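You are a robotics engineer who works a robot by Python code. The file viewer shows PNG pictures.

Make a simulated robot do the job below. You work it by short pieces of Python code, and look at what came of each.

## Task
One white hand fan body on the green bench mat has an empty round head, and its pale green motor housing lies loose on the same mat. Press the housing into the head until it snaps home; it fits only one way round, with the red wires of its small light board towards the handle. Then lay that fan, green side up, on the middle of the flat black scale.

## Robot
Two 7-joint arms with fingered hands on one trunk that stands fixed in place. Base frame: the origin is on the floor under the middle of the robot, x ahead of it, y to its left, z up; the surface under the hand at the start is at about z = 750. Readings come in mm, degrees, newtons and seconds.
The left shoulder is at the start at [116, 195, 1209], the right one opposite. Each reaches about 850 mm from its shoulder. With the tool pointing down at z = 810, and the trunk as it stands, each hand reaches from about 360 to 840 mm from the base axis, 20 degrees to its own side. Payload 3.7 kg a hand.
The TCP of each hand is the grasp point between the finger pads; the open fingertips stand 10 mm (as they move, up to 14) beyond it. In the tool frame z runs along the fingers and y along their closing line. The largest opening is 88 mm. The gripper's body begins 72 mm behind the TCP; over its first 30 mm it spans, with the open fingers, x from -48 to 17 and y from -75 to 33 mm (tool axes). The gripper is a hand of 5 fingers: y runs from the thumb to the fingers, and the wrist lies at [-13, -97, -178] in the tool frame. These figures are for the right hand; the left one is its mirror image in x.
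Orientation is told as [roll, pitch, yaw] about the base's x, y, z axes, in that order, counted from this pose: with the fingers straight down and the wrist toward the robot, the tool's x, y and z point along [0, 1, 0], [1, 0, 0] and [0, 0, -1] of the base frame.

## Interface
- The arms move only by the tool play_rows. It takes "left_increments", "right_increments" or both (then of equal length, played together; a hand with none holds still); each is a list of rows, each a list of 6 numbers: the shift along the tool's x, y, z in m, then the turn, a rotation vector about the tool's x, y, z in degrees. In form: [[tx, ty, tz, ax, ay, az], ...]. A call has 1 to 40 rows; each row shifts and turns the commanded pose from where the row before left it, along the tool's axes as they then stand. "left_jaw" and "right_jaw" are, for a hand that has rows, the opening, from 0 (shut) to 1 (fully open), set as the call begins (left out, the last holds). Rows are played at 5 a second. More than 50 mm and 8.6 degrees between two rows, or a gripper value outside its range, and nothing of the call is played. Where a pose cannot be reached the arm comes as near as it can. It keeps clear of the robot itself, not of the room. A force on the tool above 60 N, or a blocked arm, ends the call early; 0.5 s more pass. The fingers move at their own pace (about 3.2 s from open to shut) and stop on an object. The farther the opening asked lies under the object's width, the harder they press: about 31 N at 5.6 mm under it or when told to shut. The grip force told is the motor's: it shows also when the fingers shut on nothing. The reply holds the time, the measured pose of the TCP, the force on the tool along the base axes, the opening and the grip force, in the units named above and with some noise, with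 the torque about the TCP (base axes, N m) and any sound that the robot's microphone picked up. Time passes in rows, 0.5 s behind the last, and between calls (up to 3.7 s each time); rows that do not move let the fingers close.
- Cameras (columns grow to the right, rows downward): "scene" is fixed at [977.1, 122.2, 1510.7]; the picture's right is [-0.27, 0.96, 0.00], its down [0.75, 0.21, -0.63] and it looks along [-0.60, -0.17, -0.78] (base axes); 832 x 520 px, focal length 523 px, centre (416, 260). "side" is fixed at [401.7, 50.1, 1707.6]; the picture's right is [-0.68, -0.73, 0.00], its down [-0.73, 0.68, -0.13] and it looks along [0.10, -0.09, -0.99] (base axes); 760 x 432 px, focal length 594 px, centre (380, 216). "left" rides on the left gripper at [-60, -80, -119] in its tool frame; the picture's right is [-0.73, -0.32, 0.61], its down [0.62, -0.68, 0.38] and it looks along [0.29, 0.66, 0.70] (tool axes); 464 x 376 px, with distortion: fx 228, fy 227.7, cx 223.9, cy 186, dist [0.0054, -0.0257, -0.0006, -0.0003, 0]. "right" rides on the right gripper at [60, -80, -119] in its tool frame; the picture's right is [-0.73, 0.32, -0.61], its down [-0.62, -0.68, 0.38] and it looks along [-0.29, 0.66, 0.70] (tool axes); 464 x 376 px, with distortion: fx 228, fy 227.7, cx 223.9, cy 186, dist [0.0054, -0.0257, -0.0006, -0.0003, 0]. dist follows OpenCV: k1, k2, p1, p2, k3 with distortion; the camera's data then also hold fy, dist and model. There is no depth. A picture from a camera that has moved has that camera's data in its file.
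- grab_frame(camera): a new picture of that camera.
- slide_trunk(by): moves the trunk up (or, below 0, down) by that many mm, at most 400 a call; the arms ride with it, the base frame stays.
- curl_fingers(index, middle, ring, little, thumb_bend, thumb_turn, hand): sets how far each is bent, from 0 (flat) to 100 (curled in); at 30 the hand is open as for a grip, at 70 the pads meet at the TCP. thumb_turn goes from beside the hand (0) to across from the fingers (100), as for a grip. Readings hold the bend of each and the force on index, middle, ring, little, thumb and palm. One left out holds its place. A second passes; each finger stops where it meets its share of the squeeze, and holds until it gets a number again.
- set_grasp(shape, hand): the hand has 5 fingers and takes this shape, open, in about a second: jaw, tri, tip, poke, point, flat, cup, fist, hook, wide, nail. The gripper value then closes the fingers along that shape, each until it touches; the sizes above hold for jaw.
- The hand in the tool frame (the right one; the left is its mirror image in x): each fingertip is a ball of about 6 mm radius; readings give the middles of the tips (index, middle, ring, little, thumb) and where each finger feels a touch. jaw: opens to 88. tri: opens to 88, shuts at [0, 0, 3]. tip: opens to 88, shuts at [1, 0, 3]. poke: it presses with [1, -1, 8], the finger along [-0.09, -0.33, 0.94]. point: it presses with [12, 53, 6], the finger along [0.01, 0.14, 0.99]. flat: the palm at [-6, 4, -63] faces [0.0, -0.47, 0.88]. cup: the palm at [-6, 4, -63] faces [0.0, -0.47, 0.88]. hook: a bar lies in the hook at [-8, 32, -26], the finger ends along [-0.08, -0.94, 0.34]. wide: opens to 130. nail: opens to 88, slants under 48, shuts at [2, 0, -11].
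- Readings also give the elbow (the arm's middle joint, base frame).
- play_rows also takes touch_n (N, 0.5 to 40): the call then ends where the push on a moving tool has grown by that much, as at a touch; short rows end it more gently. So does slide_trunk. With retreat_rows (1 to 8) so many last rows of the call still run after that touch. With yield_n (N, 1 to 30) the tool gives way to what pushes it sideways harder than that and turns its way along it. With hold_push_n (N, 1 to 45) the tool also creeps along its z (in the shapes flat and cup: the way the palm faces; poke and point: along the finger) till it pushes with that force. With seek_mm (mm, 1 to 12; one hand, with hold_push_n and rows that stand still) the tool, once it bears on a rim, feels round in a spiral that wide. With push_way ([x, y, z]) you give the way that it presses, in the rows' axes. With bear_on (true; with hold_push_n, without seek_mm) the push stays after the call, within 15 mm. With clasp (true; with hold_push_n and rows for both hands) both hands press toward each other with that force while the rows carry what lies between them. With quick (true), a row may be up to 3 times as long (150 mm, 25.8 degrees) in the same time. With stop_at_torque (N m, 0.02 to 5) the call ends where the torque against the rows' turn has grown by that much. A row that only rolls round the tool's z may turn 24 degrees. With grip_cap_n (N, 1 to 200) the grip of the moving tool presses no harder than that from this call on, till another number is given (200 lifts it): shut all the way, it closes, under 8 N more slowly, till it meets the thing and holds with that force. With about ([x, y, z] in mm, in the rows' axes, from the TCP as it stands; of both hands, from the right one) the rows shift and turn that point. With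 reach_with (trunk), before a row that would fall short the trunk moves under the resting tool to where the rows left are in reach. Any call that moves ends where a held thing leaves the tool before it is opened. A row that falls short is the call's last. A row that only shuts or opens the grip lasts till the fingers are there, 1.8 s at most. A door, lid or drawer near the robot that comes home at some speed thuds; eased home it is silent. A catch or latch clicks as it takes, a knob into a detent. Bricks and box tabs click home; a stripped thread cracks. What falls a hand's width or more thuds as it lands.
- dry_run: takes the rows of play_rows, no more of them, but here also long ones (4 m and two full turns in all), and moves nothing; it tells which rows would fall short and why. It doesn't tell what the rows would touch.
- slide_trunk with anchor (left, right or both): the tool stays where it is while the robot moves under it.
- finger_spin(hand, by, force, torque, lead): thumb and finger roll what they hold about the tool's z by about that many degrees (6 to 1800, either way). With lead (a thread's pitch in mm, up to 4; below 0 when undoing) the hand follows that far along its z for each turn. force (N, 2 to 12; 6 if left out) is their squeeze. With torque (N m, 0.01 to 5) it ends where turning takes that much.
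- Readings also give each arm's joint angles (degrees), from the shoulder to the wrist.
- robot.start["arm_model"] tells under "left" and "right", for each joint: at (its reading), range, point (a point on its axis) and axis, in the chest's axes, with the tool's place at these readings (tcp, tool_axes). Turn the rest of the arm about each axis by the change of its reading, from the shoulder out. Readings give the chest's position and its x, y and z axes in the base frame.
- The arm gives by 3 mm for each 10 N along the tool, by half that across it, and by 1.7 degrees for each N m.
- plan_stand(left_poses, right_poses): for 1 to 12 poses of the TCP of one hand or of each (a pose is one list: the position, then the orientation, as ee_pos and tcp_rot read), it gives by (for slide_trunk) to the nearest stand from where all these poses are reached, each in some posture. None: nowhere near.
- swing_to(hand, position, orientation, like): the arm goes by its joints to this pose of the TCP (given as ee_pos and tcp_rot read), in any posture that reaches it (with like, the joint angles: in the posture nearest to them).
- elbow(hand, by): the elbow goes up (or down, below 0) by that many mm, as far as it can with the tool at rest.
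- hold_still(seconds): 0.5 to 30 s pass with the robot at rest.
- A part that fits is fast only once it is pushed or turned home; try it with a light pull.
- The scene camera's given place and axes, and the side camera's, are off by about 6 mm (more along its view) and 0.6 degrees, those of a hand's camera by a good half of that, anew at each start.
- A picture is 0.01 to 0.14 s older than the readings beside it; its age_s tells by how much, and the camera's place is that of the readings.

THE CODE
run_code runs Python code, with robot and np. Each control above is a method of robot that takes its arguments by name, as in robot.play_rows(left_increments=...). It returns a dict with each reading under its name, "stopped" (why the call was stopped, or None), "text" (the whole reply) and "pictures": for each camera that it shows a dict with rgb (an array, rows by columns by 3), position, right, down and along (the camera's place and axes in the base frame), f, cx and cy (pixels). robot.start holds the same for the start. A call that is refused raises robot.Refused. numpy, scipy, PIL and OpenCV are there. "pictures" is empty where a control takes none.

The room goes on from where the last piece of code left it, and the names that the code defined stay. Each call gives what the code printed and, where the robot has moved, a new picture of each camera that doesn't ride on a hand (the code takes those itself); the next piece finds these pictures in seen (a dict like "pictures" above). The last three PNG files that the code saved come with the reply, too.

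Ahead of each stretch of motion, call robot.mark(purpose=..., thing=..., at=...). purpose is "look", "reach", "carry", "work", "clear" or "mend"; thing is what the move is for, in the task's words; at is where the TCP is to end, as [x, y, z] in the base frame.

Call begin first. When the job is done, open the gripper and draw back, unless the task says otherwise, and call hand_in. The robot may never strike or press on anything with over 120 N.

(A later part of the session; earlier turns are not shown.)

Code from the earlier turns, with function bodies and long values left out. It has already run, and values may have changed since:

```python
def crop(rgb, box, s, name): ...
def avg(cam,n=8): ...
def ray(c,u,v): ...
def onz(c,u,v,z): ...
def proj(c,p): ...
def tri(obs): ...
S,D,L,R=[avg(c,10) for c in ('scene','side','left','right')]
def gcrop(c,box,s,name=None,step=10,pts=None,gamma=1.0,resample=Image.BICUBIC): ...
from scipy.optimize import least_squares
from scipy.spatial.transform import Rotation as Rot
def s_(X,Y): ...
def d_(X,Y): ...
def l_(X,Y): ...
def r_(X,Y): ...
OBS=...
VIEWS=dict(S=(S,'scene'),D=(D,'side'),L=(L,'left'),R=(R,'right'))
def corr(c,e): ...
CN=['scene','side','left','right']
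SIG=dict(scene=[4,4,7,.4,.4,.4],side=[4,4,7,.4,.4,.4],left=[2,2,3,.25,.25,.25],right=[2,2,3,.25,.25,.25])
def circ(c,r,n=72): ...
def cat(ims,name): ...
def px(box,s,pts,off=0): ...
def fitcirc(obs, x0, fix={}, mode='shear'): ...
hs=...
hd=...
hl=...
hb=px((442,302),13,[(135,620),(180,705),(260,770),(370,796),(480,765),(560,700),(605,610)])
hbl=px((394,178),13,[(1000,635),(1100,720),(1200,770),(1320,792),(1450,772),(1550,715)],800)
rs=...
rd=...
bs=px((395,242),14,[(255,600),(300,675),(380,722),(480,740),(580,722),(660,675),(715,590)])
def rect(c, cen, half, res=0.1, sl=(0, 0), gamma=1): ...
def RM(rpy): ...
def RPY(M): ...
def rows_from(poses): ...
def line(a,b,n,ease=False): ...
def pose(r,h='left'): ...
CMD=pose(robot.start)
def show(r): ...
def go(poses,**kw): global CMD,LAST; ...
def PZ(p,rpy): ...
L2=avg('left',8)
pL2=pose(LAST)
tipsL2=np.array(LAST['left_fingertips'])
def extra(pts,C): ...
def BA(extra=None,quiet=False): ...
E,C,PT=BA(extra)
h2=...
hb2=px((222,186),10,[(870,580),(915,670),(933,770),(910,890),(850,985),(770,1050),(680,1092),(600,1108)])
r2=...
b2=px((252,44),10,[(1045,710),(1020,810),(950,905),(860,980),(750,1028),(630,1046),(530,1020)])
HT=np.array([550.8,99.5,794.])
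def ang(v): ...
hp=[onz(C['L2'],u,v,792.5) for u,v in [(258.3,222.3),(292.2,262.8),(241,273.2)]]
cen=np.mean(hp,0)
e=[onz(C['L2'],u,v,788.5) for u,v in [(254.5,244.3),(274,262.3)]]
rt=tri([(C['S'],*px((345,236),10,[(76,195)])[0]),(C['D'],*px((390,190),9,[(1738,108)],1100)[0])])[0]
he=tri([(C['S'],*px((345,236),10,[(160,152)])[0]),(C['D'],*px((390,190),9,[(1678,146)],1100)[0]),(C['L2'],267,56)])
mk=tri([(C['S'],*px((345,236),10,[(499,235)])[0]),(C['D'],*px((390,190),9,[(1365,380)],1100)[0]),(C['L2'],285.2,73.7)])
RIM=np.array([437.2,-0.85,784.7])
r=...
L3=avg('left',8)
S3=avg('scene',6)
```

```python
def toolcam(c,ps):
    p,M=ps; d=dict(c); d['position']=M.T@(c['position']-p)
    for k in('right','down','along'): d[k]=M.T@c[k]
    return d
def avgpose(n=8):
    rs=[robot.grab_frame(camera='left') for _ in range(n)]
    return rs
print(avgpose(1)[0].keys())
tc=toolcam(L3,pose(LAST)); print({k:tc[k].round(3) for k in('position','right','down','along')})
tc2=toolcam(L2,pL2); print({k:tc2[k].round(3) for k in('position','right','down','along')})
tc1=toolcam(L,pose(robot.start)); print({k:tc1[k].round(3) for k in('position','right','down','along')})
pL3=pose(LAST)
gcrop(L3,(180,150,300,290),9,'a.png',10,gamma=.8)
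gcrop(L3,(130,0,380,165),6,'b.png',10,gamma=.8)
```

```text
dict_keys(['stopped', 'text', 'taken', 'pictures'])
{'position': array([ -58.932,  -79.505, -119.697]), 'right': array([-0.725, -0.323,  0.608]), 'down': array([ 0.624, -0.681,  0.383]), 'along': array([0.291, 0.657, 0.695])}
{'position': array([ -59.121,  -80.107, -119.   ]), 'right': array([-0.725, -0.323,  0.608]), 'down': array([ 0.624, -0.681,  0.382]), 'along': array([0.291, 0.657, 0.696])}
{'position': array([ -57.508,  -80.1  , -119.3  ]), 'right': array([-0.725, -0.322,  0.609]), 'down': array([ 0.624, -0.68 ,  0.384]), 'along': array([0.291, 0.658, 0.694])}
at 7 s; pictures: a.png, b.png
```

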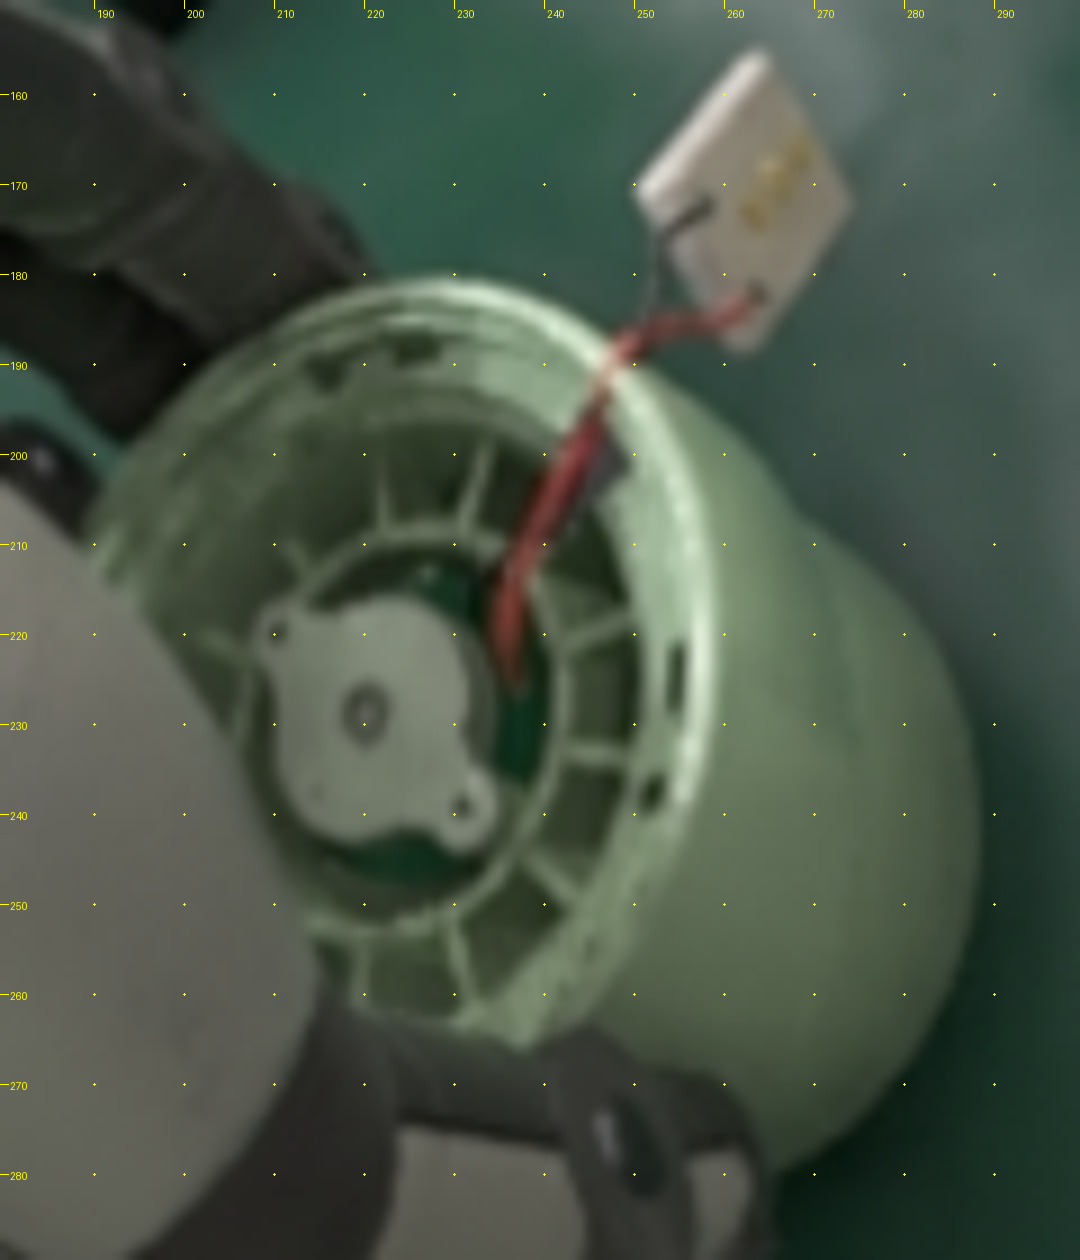

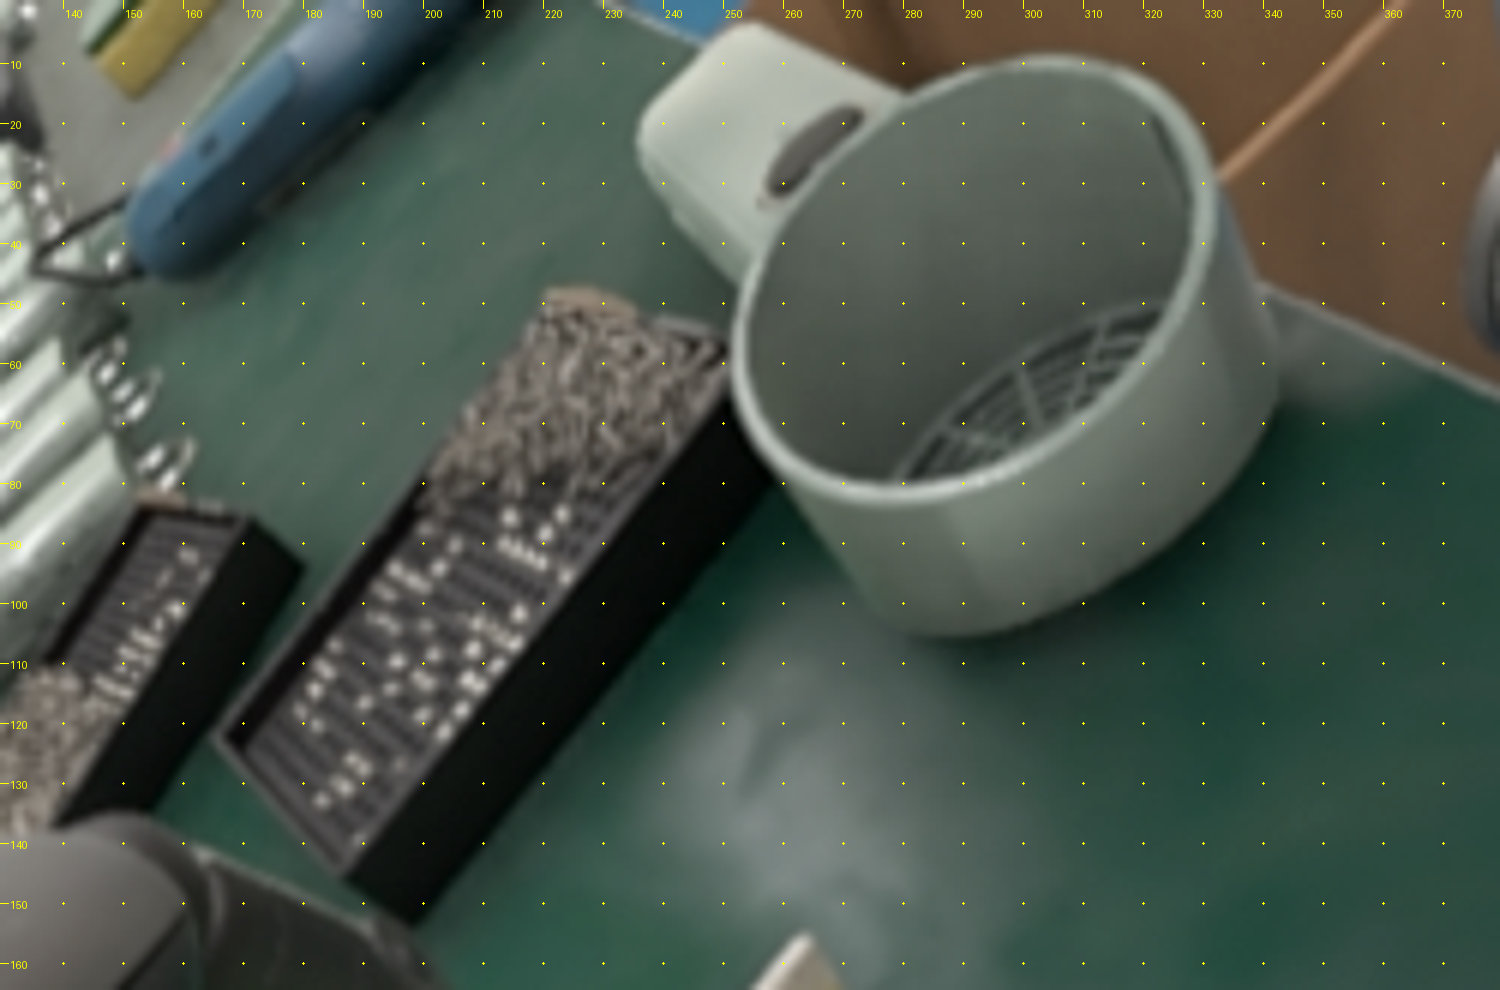

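```python
VIEWS['L3']=(L3,'left')
OBS['t1b']['L3']=(164.5,122); OBS['t1a']['L3']=(186.8,145.5); OBS['t2c']['L3']=(171,85.5); OBS['button']['L3']=(265.6,24.8)
E,C,PT=BA(extra)
r3=px((130,0),6,[(741,350),(765,255),(830,165),(920,97),(1000,68),(1070,62),(1150,85),(1195,140),(1207,210),(1185,300),(1120,390),(1040,452),(960,487),(880,494),(800,470),(755,415)])
rimfit=fitcirc([(C['S'],rs),(C['D'],rd),(C['L2'],r2),(C['L3'],r3)],[435,0,785,31,0,0]); print('rim',rimfit)
b3=px((130,0),6,[(1282,370),(1260,445),(1200,520),(1120,582),(1030,625),(950,636),(890,618)])
print('head bottom',fitcirc([(C['S'],bs),(C['L2'],b2),(C['L3'],b3)],[435,0,755,31,0,0]))
print('housing top',fitcirc([(C['S'],hs),(C['D'],hd),(C['L'],hl),(C['L2'],h2)],[548,98,795,31,0,0]))
# housing model from view L2 (upright), origin top centre, x = key
H0=(np.array([PT['hub'][0],PT['hub'][1],PT['hub'][2]+5.7]),Rot.from_euler('z',180.6,degrees=True).as_matrix())
def toH(p): return H0[1].T@(p-H0[0])
zt=H0[0][2]
MP=dict(hub=toH(onz(C['L2'],264,253,zt-5.7)),e1=toH(onz(C['L2'],254.5,244.3,zt-5.7)),e2=toH(onz(C['L2'],274,262.3,zt-5.7)),h1=toH(onz(C['L2'],258.3,222.3,zt-2.5)),h2=toH(onz(C['L2'],292.2,262.8,zt-2.5)),s1=toH(onz(C['L2'],266.7,220.6,zt-2.2)),s2=toH(onz(C['L2'],294,253,zt-2.2)))
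print({k:v.round(1) for k,v in MP.items()})
def cres(c,ps,H,z):
    o=H[0]+H[1][:,2]*z; n=H[1][:,2]; out=[]
    for u,v in ps:
        d=ray(c,u,v); p=c['position']+d*((o-c['position'])@n)/(d@n); out.append(np.linalg.norm(p-o))
    return np.array(out)
print(cres(C['L2'],h2,H0,0).round(1),cres(C['L2'],hb2,H0,-43.5).round(1),cres(C['S'],hb,H0,-43.5).round(1))
t3=px((180,150),9,[(85,520),(160,415),(250,335),(350,288),(440,275),(540,300),(660,410),(705,520),(718,650),(700,800),(660,900)])
bo3=px((180,150),9,[(850,548),(915,620),(960,710),(982,820),(972,930),(930,1030),(870,1105),(800,1160)])
F3=dict(hub=(220.2,228.8),e1=(210.2,219.7),e2=(231,239.2),h1=(215.8,191.1),h2=(252,237.8),s1=(225.6,188.4),s2=(254.7,224.7))
def fitH(c,F,top,bot,Hg,more=None):
    def mk(x): return (Hg[0]+x[:3],Rot.from_rotvec(np.radians(x[3:6])).as_matrix()@Hg[1])
    def f(x):
        H=mk(x)
        res=[(proj(c,H[0]+H[1]@MP[k])[0]-F[k])/.4 for k in F]
        res.append((cres(c,top,H,0)-RT)/.5); res.append((cres(c,bot,H,-43.5)-RB)/.4)
        if more: res.append(more(H))
        return np.concatenate(res)
    s=least_squares(f,np.zeros(6)); print('dx',s.x.round(2),'sd',np.sqrt(np.diag(np.linalg.inv(s.jac.T@s.jac))).round(2),'res',s.fun.round(1))
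    return mk(s.x)
RT=cres(C['L2'],h2,H0,0).mean(); RB=cres(C['L2'],hb2,H0,-43.5)[:6].mean(); print(RT,RB)
H3=fitH(C['L3'],F3,t3,bo3,H0)
print(H3[0],H3[1][:,2],ang(H3[1][:,0]))
print('in tool',pL3[1].T@(H3[0]-pL3[0]))
```

```text
scene [ 1.34  1.88 -7.43 -0.4   0.32  0.29]
side [ 0.19  1.92  2.5   0.06  0.13 -0.07]
left [-1.29 -1.37  6.2  -0.17  0.37 -0.28]
right [-2.82 -1.74 -7.67  0.13 -0.36  0.07]
[ 0.04 -0.04  0.01  0.    0.01  0.01 -0.17 -0.29 -0.21  0.04 -0.02 -0.02  0.1   0.3   0.26 -0.05  0.03  0.  ]
dA [644.6  51.7 768.9] [0.8 0.9 1.4] {'S': [0.1, 0.0], 'D': [-0.2, -0.1], 'L': [0.1, 0.0], 'R': [-0.0, 0.1]}
dB [644.4  76.5 768.9] [0.8 0.9 1.4] {'S': [0.2, -0.3], 'D': [0.0, -0.1], 'L': [-0.2, -0.3]}
dC [705.4  76.1 768.9] [1.  0.9 1.4] {'S': [-0.0, 0.1], 'D': [0.3, -0.1], 'L': [-0.0, -0.2], 'R': [-0.3, -0.1], 'L2': [-0.0, 0.1]}
dD [704.9  51.7 769. ] [1.  1.  1.4] {'S': [0.1, 0.0], 'D': [0.2, -0.0], 'L': [0.1, 0.3], 'R': [0.3, 0.1], 'L2': [0.1, 0.2]}
seam1 [ 765.6 -100.1  755.1] [1.3 1.5 1.6] {'S': [0.1, -0.1], 'D': [-0.3, -0.4], 'R': [-0.0, -0.0], 'L': [0.3, 0.3]}
seam2 [799.1 -99.8 756.5] [1.4 1.5 1.6] {'S': [-0.1, -0.1], 'D': [0.1, 0.1], 'R': [0.1, -0.0], 'L': [-0.2, 0.1]}
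t1a [562.7 -25.5 768.8] [0.6 1.1 1.3] {'S': [-0.4, -0.2], 'D': [0.1, 0.3], 'R': [-0.6, 0.0], 'L2': [-0.9, 0.2], 'L3': [-0.2, -0.1]}
t1b [580.4 -96.8 769.6] [0.8 1.3 1.3] {'S': [-0.5, -0.6], 'D': [-0.5, -0.1], 'R': [0.2, 0.1], 'L2': [0.4, -0.0], 'L3': [0.4, 0.6]}
t2a [ 654.7 -119.   769.2] [1.  1.4 1.3] {'S': [-0.3, 0.4], 'D': [-0.2, 0.4], 'R': [-0.1, 0.4]}
t2b [ 684.8 -186.1  769.1] [1.2 1.7 1.3] {'S': [-0.2, 0.3], 'D': [0.0, 0.3], 'R': [0.0, 0.2]}
t2c [ 551.4 -165.1  768.3] [0.8 1.5 1.3] {'S': [0.4, -0.5], 'D': [0.3, -0.6], 'R': [0.0, -0.9], 'L2': [-0.2, -0.5], 'L3': [0.5, -0.1]}
hub [550.4  99.7 789.8] [0.6 0.8 1.4] {'S': [0.1, 0.1], 'D': [-0.3, -0.1], 'L': [0.1, -0.0], 'L2': [0.1, -0.2]}
board [555.9 280.  814.9] [0.8 0.7 1.9] {'S': [0.2, 0.0], 'D': [0.2, 0.0], 'L': [0.0, -0.2]}
button [432.3 -47.5 787.7] [0.6 1.2 1.1] {'S': [0.2, -0.0], 'D': [0.4, 0.5], 'L2': [0.0, -0.1], 'L3': [-0.3, 0.2]}
floor [438.    4.2 756.2] [0.6 1.1 1.5] {'S': [-0.0, 0.7], 'D': [-0.2, -0.0], 'L2': [0.1, -0.5]}
cap [619.  327.2 820.4] [1.  0.8 1.9] {'S': [-0.1, 0.0], 'D': [0.1, -0.0], 'L': [-0.2, 0.0]}
hub2 [ 709.7 -256.   810.3] [1.4 1.9 1.6] {'S': [0.3, 0.1], 'R': [0.4, 0.1]}
[-0.4  0.4  0.2 -0.2 -0.2  0.1]
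rim (array([437.19,  -0.  , 785.76,  30.36,  -0.01,  -0.25]), np.float64(0.4))
head bottom (array([437.27,   3.39, 752.5 ,  30.53,  -0.  ,   0.11]), np.float64(0.34))
housing top (array([550.17,  99.93, 795.46,  31.32,   0.01,   0.  ]), np.float64(0.48))
{'hub': array([-0.1, -0.1, -5.7]), 'e1': array([-4.3, 11.1, -5.7]), 'e2': array([  3.8, -10.9,  -5.7]), 'h1': array([ 9.3, 24.2, -2.5]), 'h2': array([ 17.3, -19.8,  -2.5]), 's1': array([16.7, 20.4, -2.2]), 's2': array([ 22.3, -14.7,  -2.2])}
[30.4 31.2 32.  31.5 31.2 31.1 31.4 31.1 31.  31.5 32.  31.7 31.5] [28.3 28.5 28.8 28.8 28.5 28.7 29.7 31.2] [29.  29.  29.4 29.5 28.6 29.1 31. ]
31.36213820421596 28.60468376775459
dx [-0.27 -0.53 -1.19  0.67  0.15  0.91] sd [0.17 0.24 0.37 0.32 0.32 0.29] res [ 0.6  0.7  0.9 -0.6  0.2  1.1  0.3  1.3 -1.  -0.5 -0.6 -0.3 -0.7 -0.  -0.6 -0.3  0.1 -0.2 -0.3 -0.9 -1.1 -0.9 -0.8  0.1 -0.1  0.4 -0.7 -0.6  0.3  1.   0.7
 -0.1 -0.4]
[550.08184143  99.17618296 794.32678188] [ 0.00278156 -0.01158765  0.99992899] -178.4867773295447
in tool [  2.85411344   1.83386543 -12.23178188]
at 7 s; pictures: none, as the robot has not moved
```

```python
HinT=(pL3[1].T@(H3[0]-pL3[0])-[.8,0,0], pL3[1].T@H3[1])
RIM=np.array([437.2,0.,785.7]); TH=6.3; AZ=264.0
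MB=Rot.from_euler('z',AZ,degrees=True).as_matrix()@Rot.from_euler('y',TH,degrees=True).as_matrix()
print(MB[:,2])
def tool_for(Hp,HM):
    M=HM@HinT[1].T; return (Hp-M@HinT[0],M)
hov=tool_for(RIM+MB[:,2]*64,MB); print(hov[0],RPY(hov[1]))
def bez(a,c1,c2,b,n,t0=0.,t1=1.):
    rv=Rot.from_matrix(a[1].T@b[1]).as_rotvec(); out=[]
    for i in range(1,n+1):
        s=i/n; t=.5*s+.5*(3*s*s-2*s**3)
        p=(1-t)**3*a[0]+3*(1-t)**2*t*np.array(c1)+3*(1-t)*t*t*np.array(c2)+t**3*b[0]
        q=np.clip((s-t0)/(t1-t0),0,1); q=.4*q+.6*(3*q*q-2*q**3)
        out.append((p,a[1]@Rot.from_rotvec(rv*q).as_matrix()))
    return out
path=bez(CMD,CMD[0]+[0,0,75],hov[0]+[10,10,25],hov,16,.06,1)
for p,M in path: print(p.round(0),RPY(M).round(0))
print(np.abs(np.array(rows_from([CMD]+path))).max(0))
print(robot.dry_run(left_increments=rows_from([CMD]+path))['text'])
robot.mark(purpose='carry',thing='pale green motor housing',at=[float(v) for v in tool_for(RIM+MB[:,2]*29.5,MB)[0]])
r=go(path)
pL4=pose(r); L4=avg('left',8); S4=avg('scene',8); D4=avg('side',6); R4=avg('right',4)
gcrop(L4,(160,100,380,330),6,'a.png',10,gamma=.75)
cat([gcrop(S4,(380,205,470,305),10,None,10,gamma=.75),gcrop(D4,(350,200,440,300),10,None,10,gamma=.75)],'b.png')
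```

```text
[-0.01147036 -0.10913318  0.99396096]
[434.66969512  -7.44510177 836.91348267] [ 6.35565887 -0.51637745 -7.37827847]
[547.  99. 790.] [  0.   0. -90.]
[545.  97. 799.] [  0.   0. -87.]
[542.  94. 809.] [  0.   0. -83.]
[536.  89. 819.] [  1.   1. -78.]
[529.  81. 828.] [  1.   1. -72.]
[519.  72. 836.] [  2.   1. -66.]
[507.  61. 842.] [  2.   1. -59.]
[495.  50. 847.] [  3.   1. -52.]
[482.  38. 849.] [  4.   1. -45.]
[470.  26. 850.] [  4.   1. -38.]
[460.  16. 850.] [  5.   1. -31.]
[451.   8. 848.] [  5.   0. -25.]
[444.   1. 846.] [  6.   0. -19.]
[439.  -3. 843.] [  6.  -0. -14.]
[436.  -6. 840.] [  6.  -0. -10.]
[435.  -7. 837.] [ 6. -1. -7.]
[0.01707202 0.00575725 0.01007085 0.35913717 0.48233454 7.12874114]
every row is in reach
left fingertips at the last pose, as now bent (base frame): [[468.0, -15.0, 834.0], [470.0, -1.0, 835.0], [465.0, 13.0, 840.0], [467.0, 25.0, 851.0], [403.0, -1.0, 834.0]]
t 11.1 stopped None
  ee_pos [434.3, -5.6, 836.7]
  tcp_rot [6.3, -0.7, -7.4]
  contact_force [0.1, 0.2, 0.4]
  moment [-0.02, 0.02, -0.01]
  opening 44.5
  grip_force 12.8
  finger forces [14.8, 9.4, 2.8, 0.0, 26.8, 0.0]
  fingertips [[-4.7, 33.3, 2.9], [8.8, 34.5, 3.3], [22.4, 27.1, 0.4], [35.7, 28.4, -9.3], [-0.8, -33.4, 2.9]]
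  joint angles [19.6, 9.4, -49.5, 124.2, -18.1, -96.6, 36.1]
  * left_touch [[-5.5, 30.8, 3.1], [8.9, 30.0, 3.0], [21.7, 24.3, -0.2], None, [-0.6, -28.5, 2.8]]
  * left joints allow a turn about the tool's z of [260.0, -70.0]
at 11 s; pictures: scene, side, a.png, b.png
```

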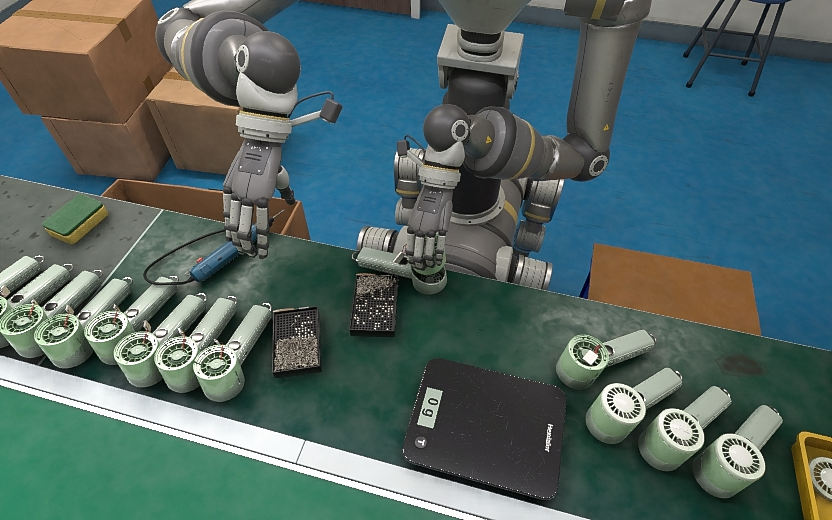

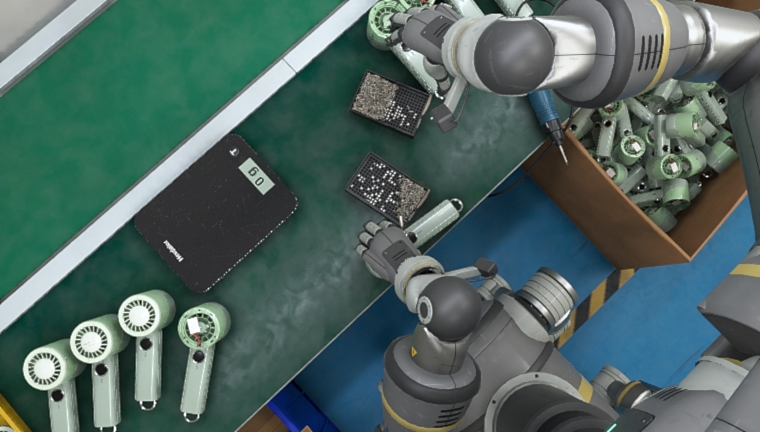

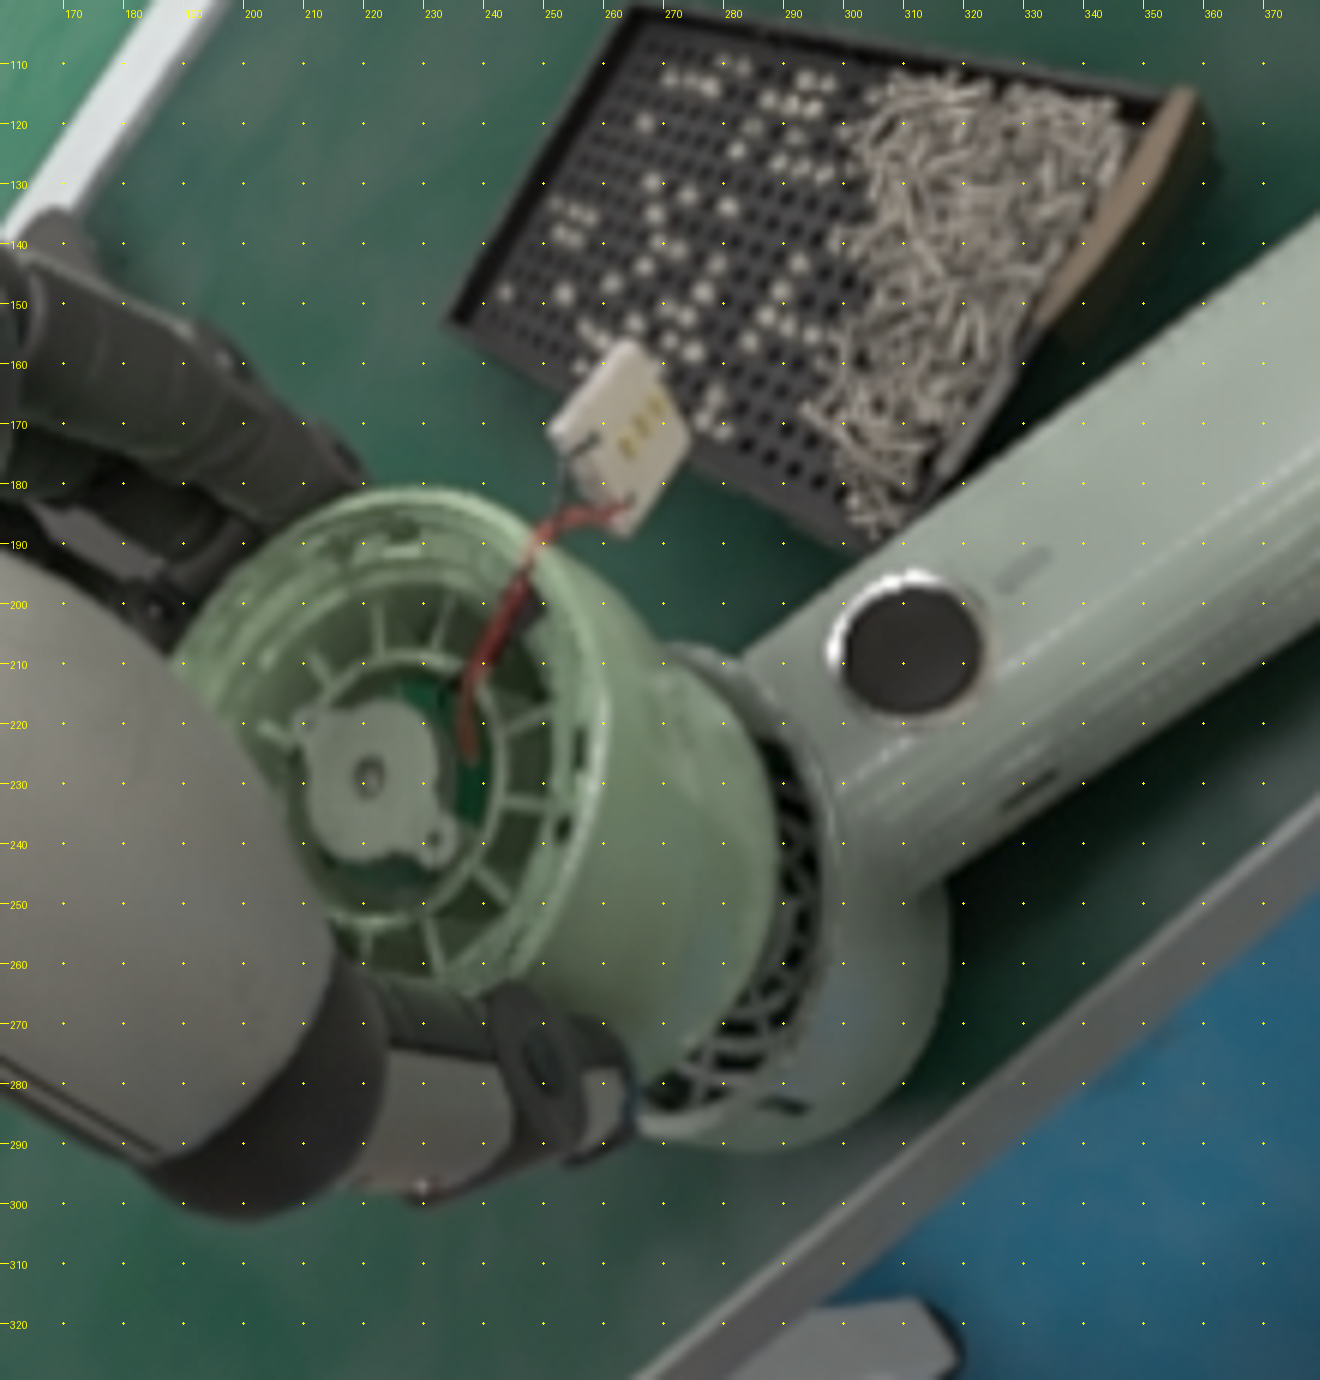

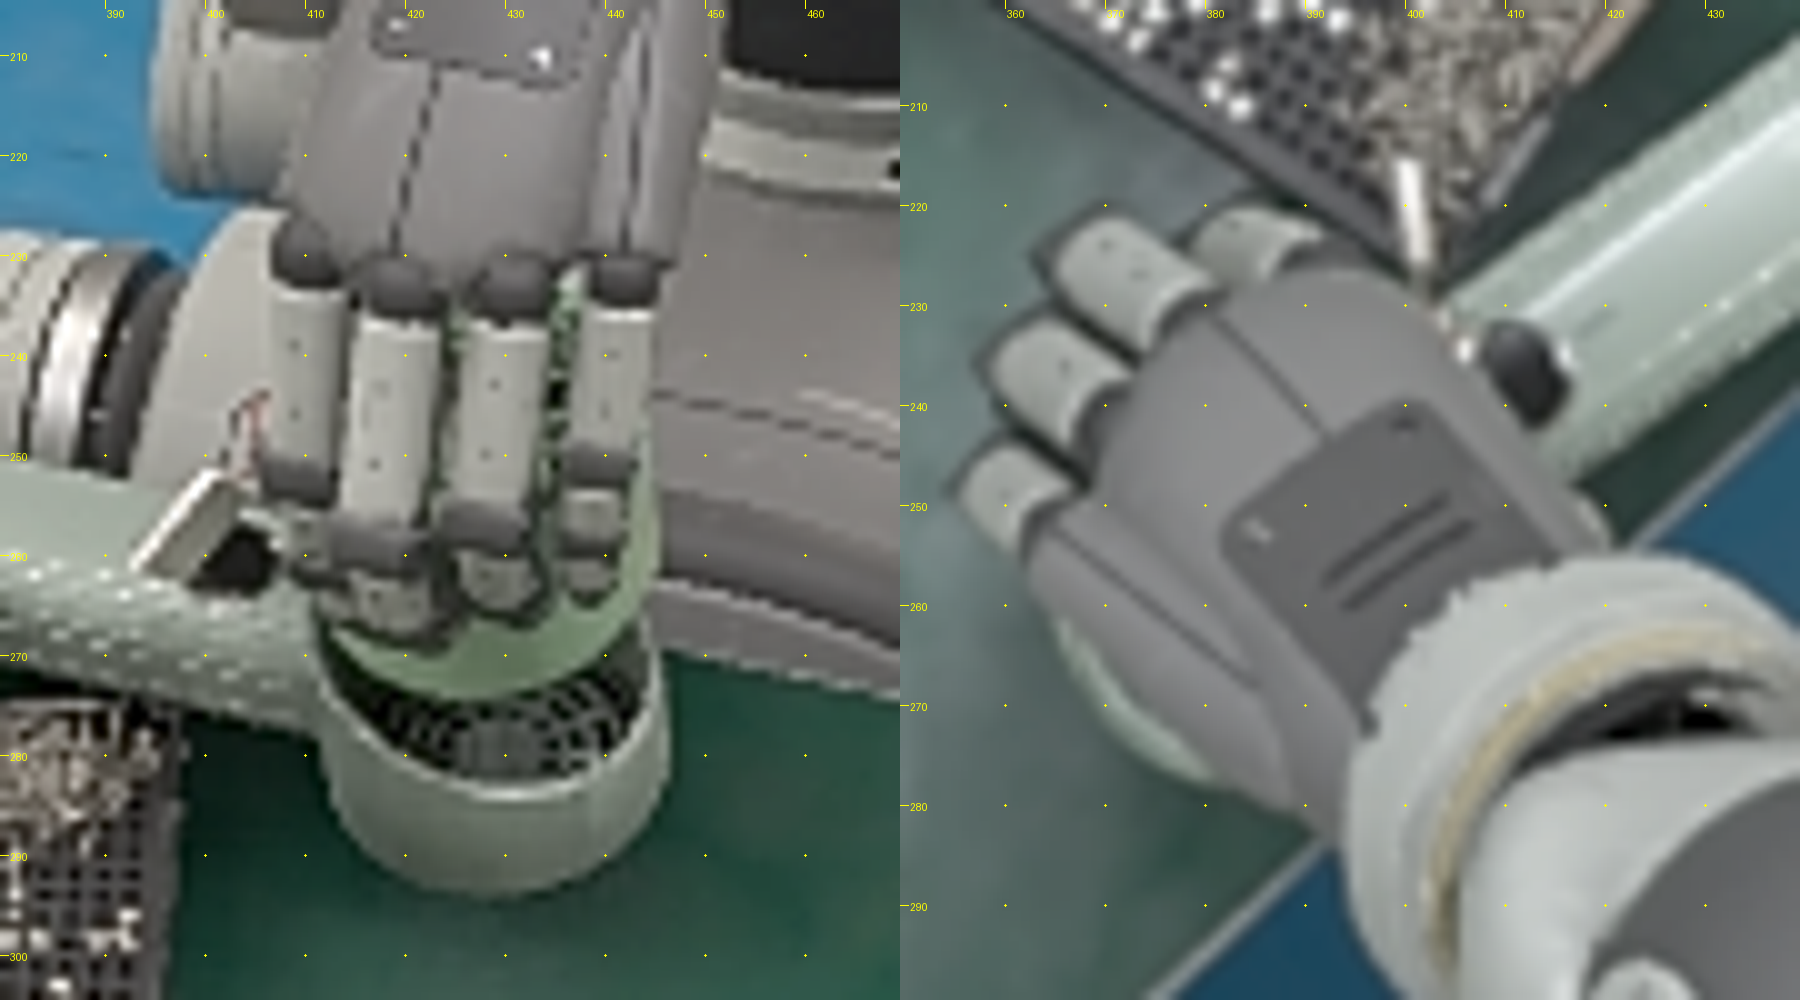

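```python
gcrop(L4,(180,170,340,300),9,'a.png',10,gamma=.7)
gcrop(S4,(385,235,455,300),16,'b.png',10,gamma=.75)
gcrop(L4,(0,0,464,376),3,'c.png',20,gamma=.7)
print({k:toolcam(L4,pL4)[k].round(3) for k in('position','right','down','along')})
c=corr(L4,E['left'])
for n in ('button','t1a','t1b','t2a','t2b','t2c','seam1','seam2'): print(n,proj(c,PT[n]).round(1))
```

```text
{'position': array([ -59.918,  -79.927, -120.488]), 'right': array([-0.726, -0.325,  0.607]), 'down': array([ 0.624, -0.683,  0.381]), 'along': array([0.291, 0.655, 0.698])}
button [[310.8 207.1]]
t1a [[232.9 153.6]]
t1b [[263.8  98.9]]
t2a [[246.5  68.1]]
t2b [[267.1  21.5]]
t2c [[323.7  52.5]]
seam1 [[215.5  68.4]]
seam2 [[208.2  63.9]]
at 11 s; pictures: a.png, b.png, c.png
```

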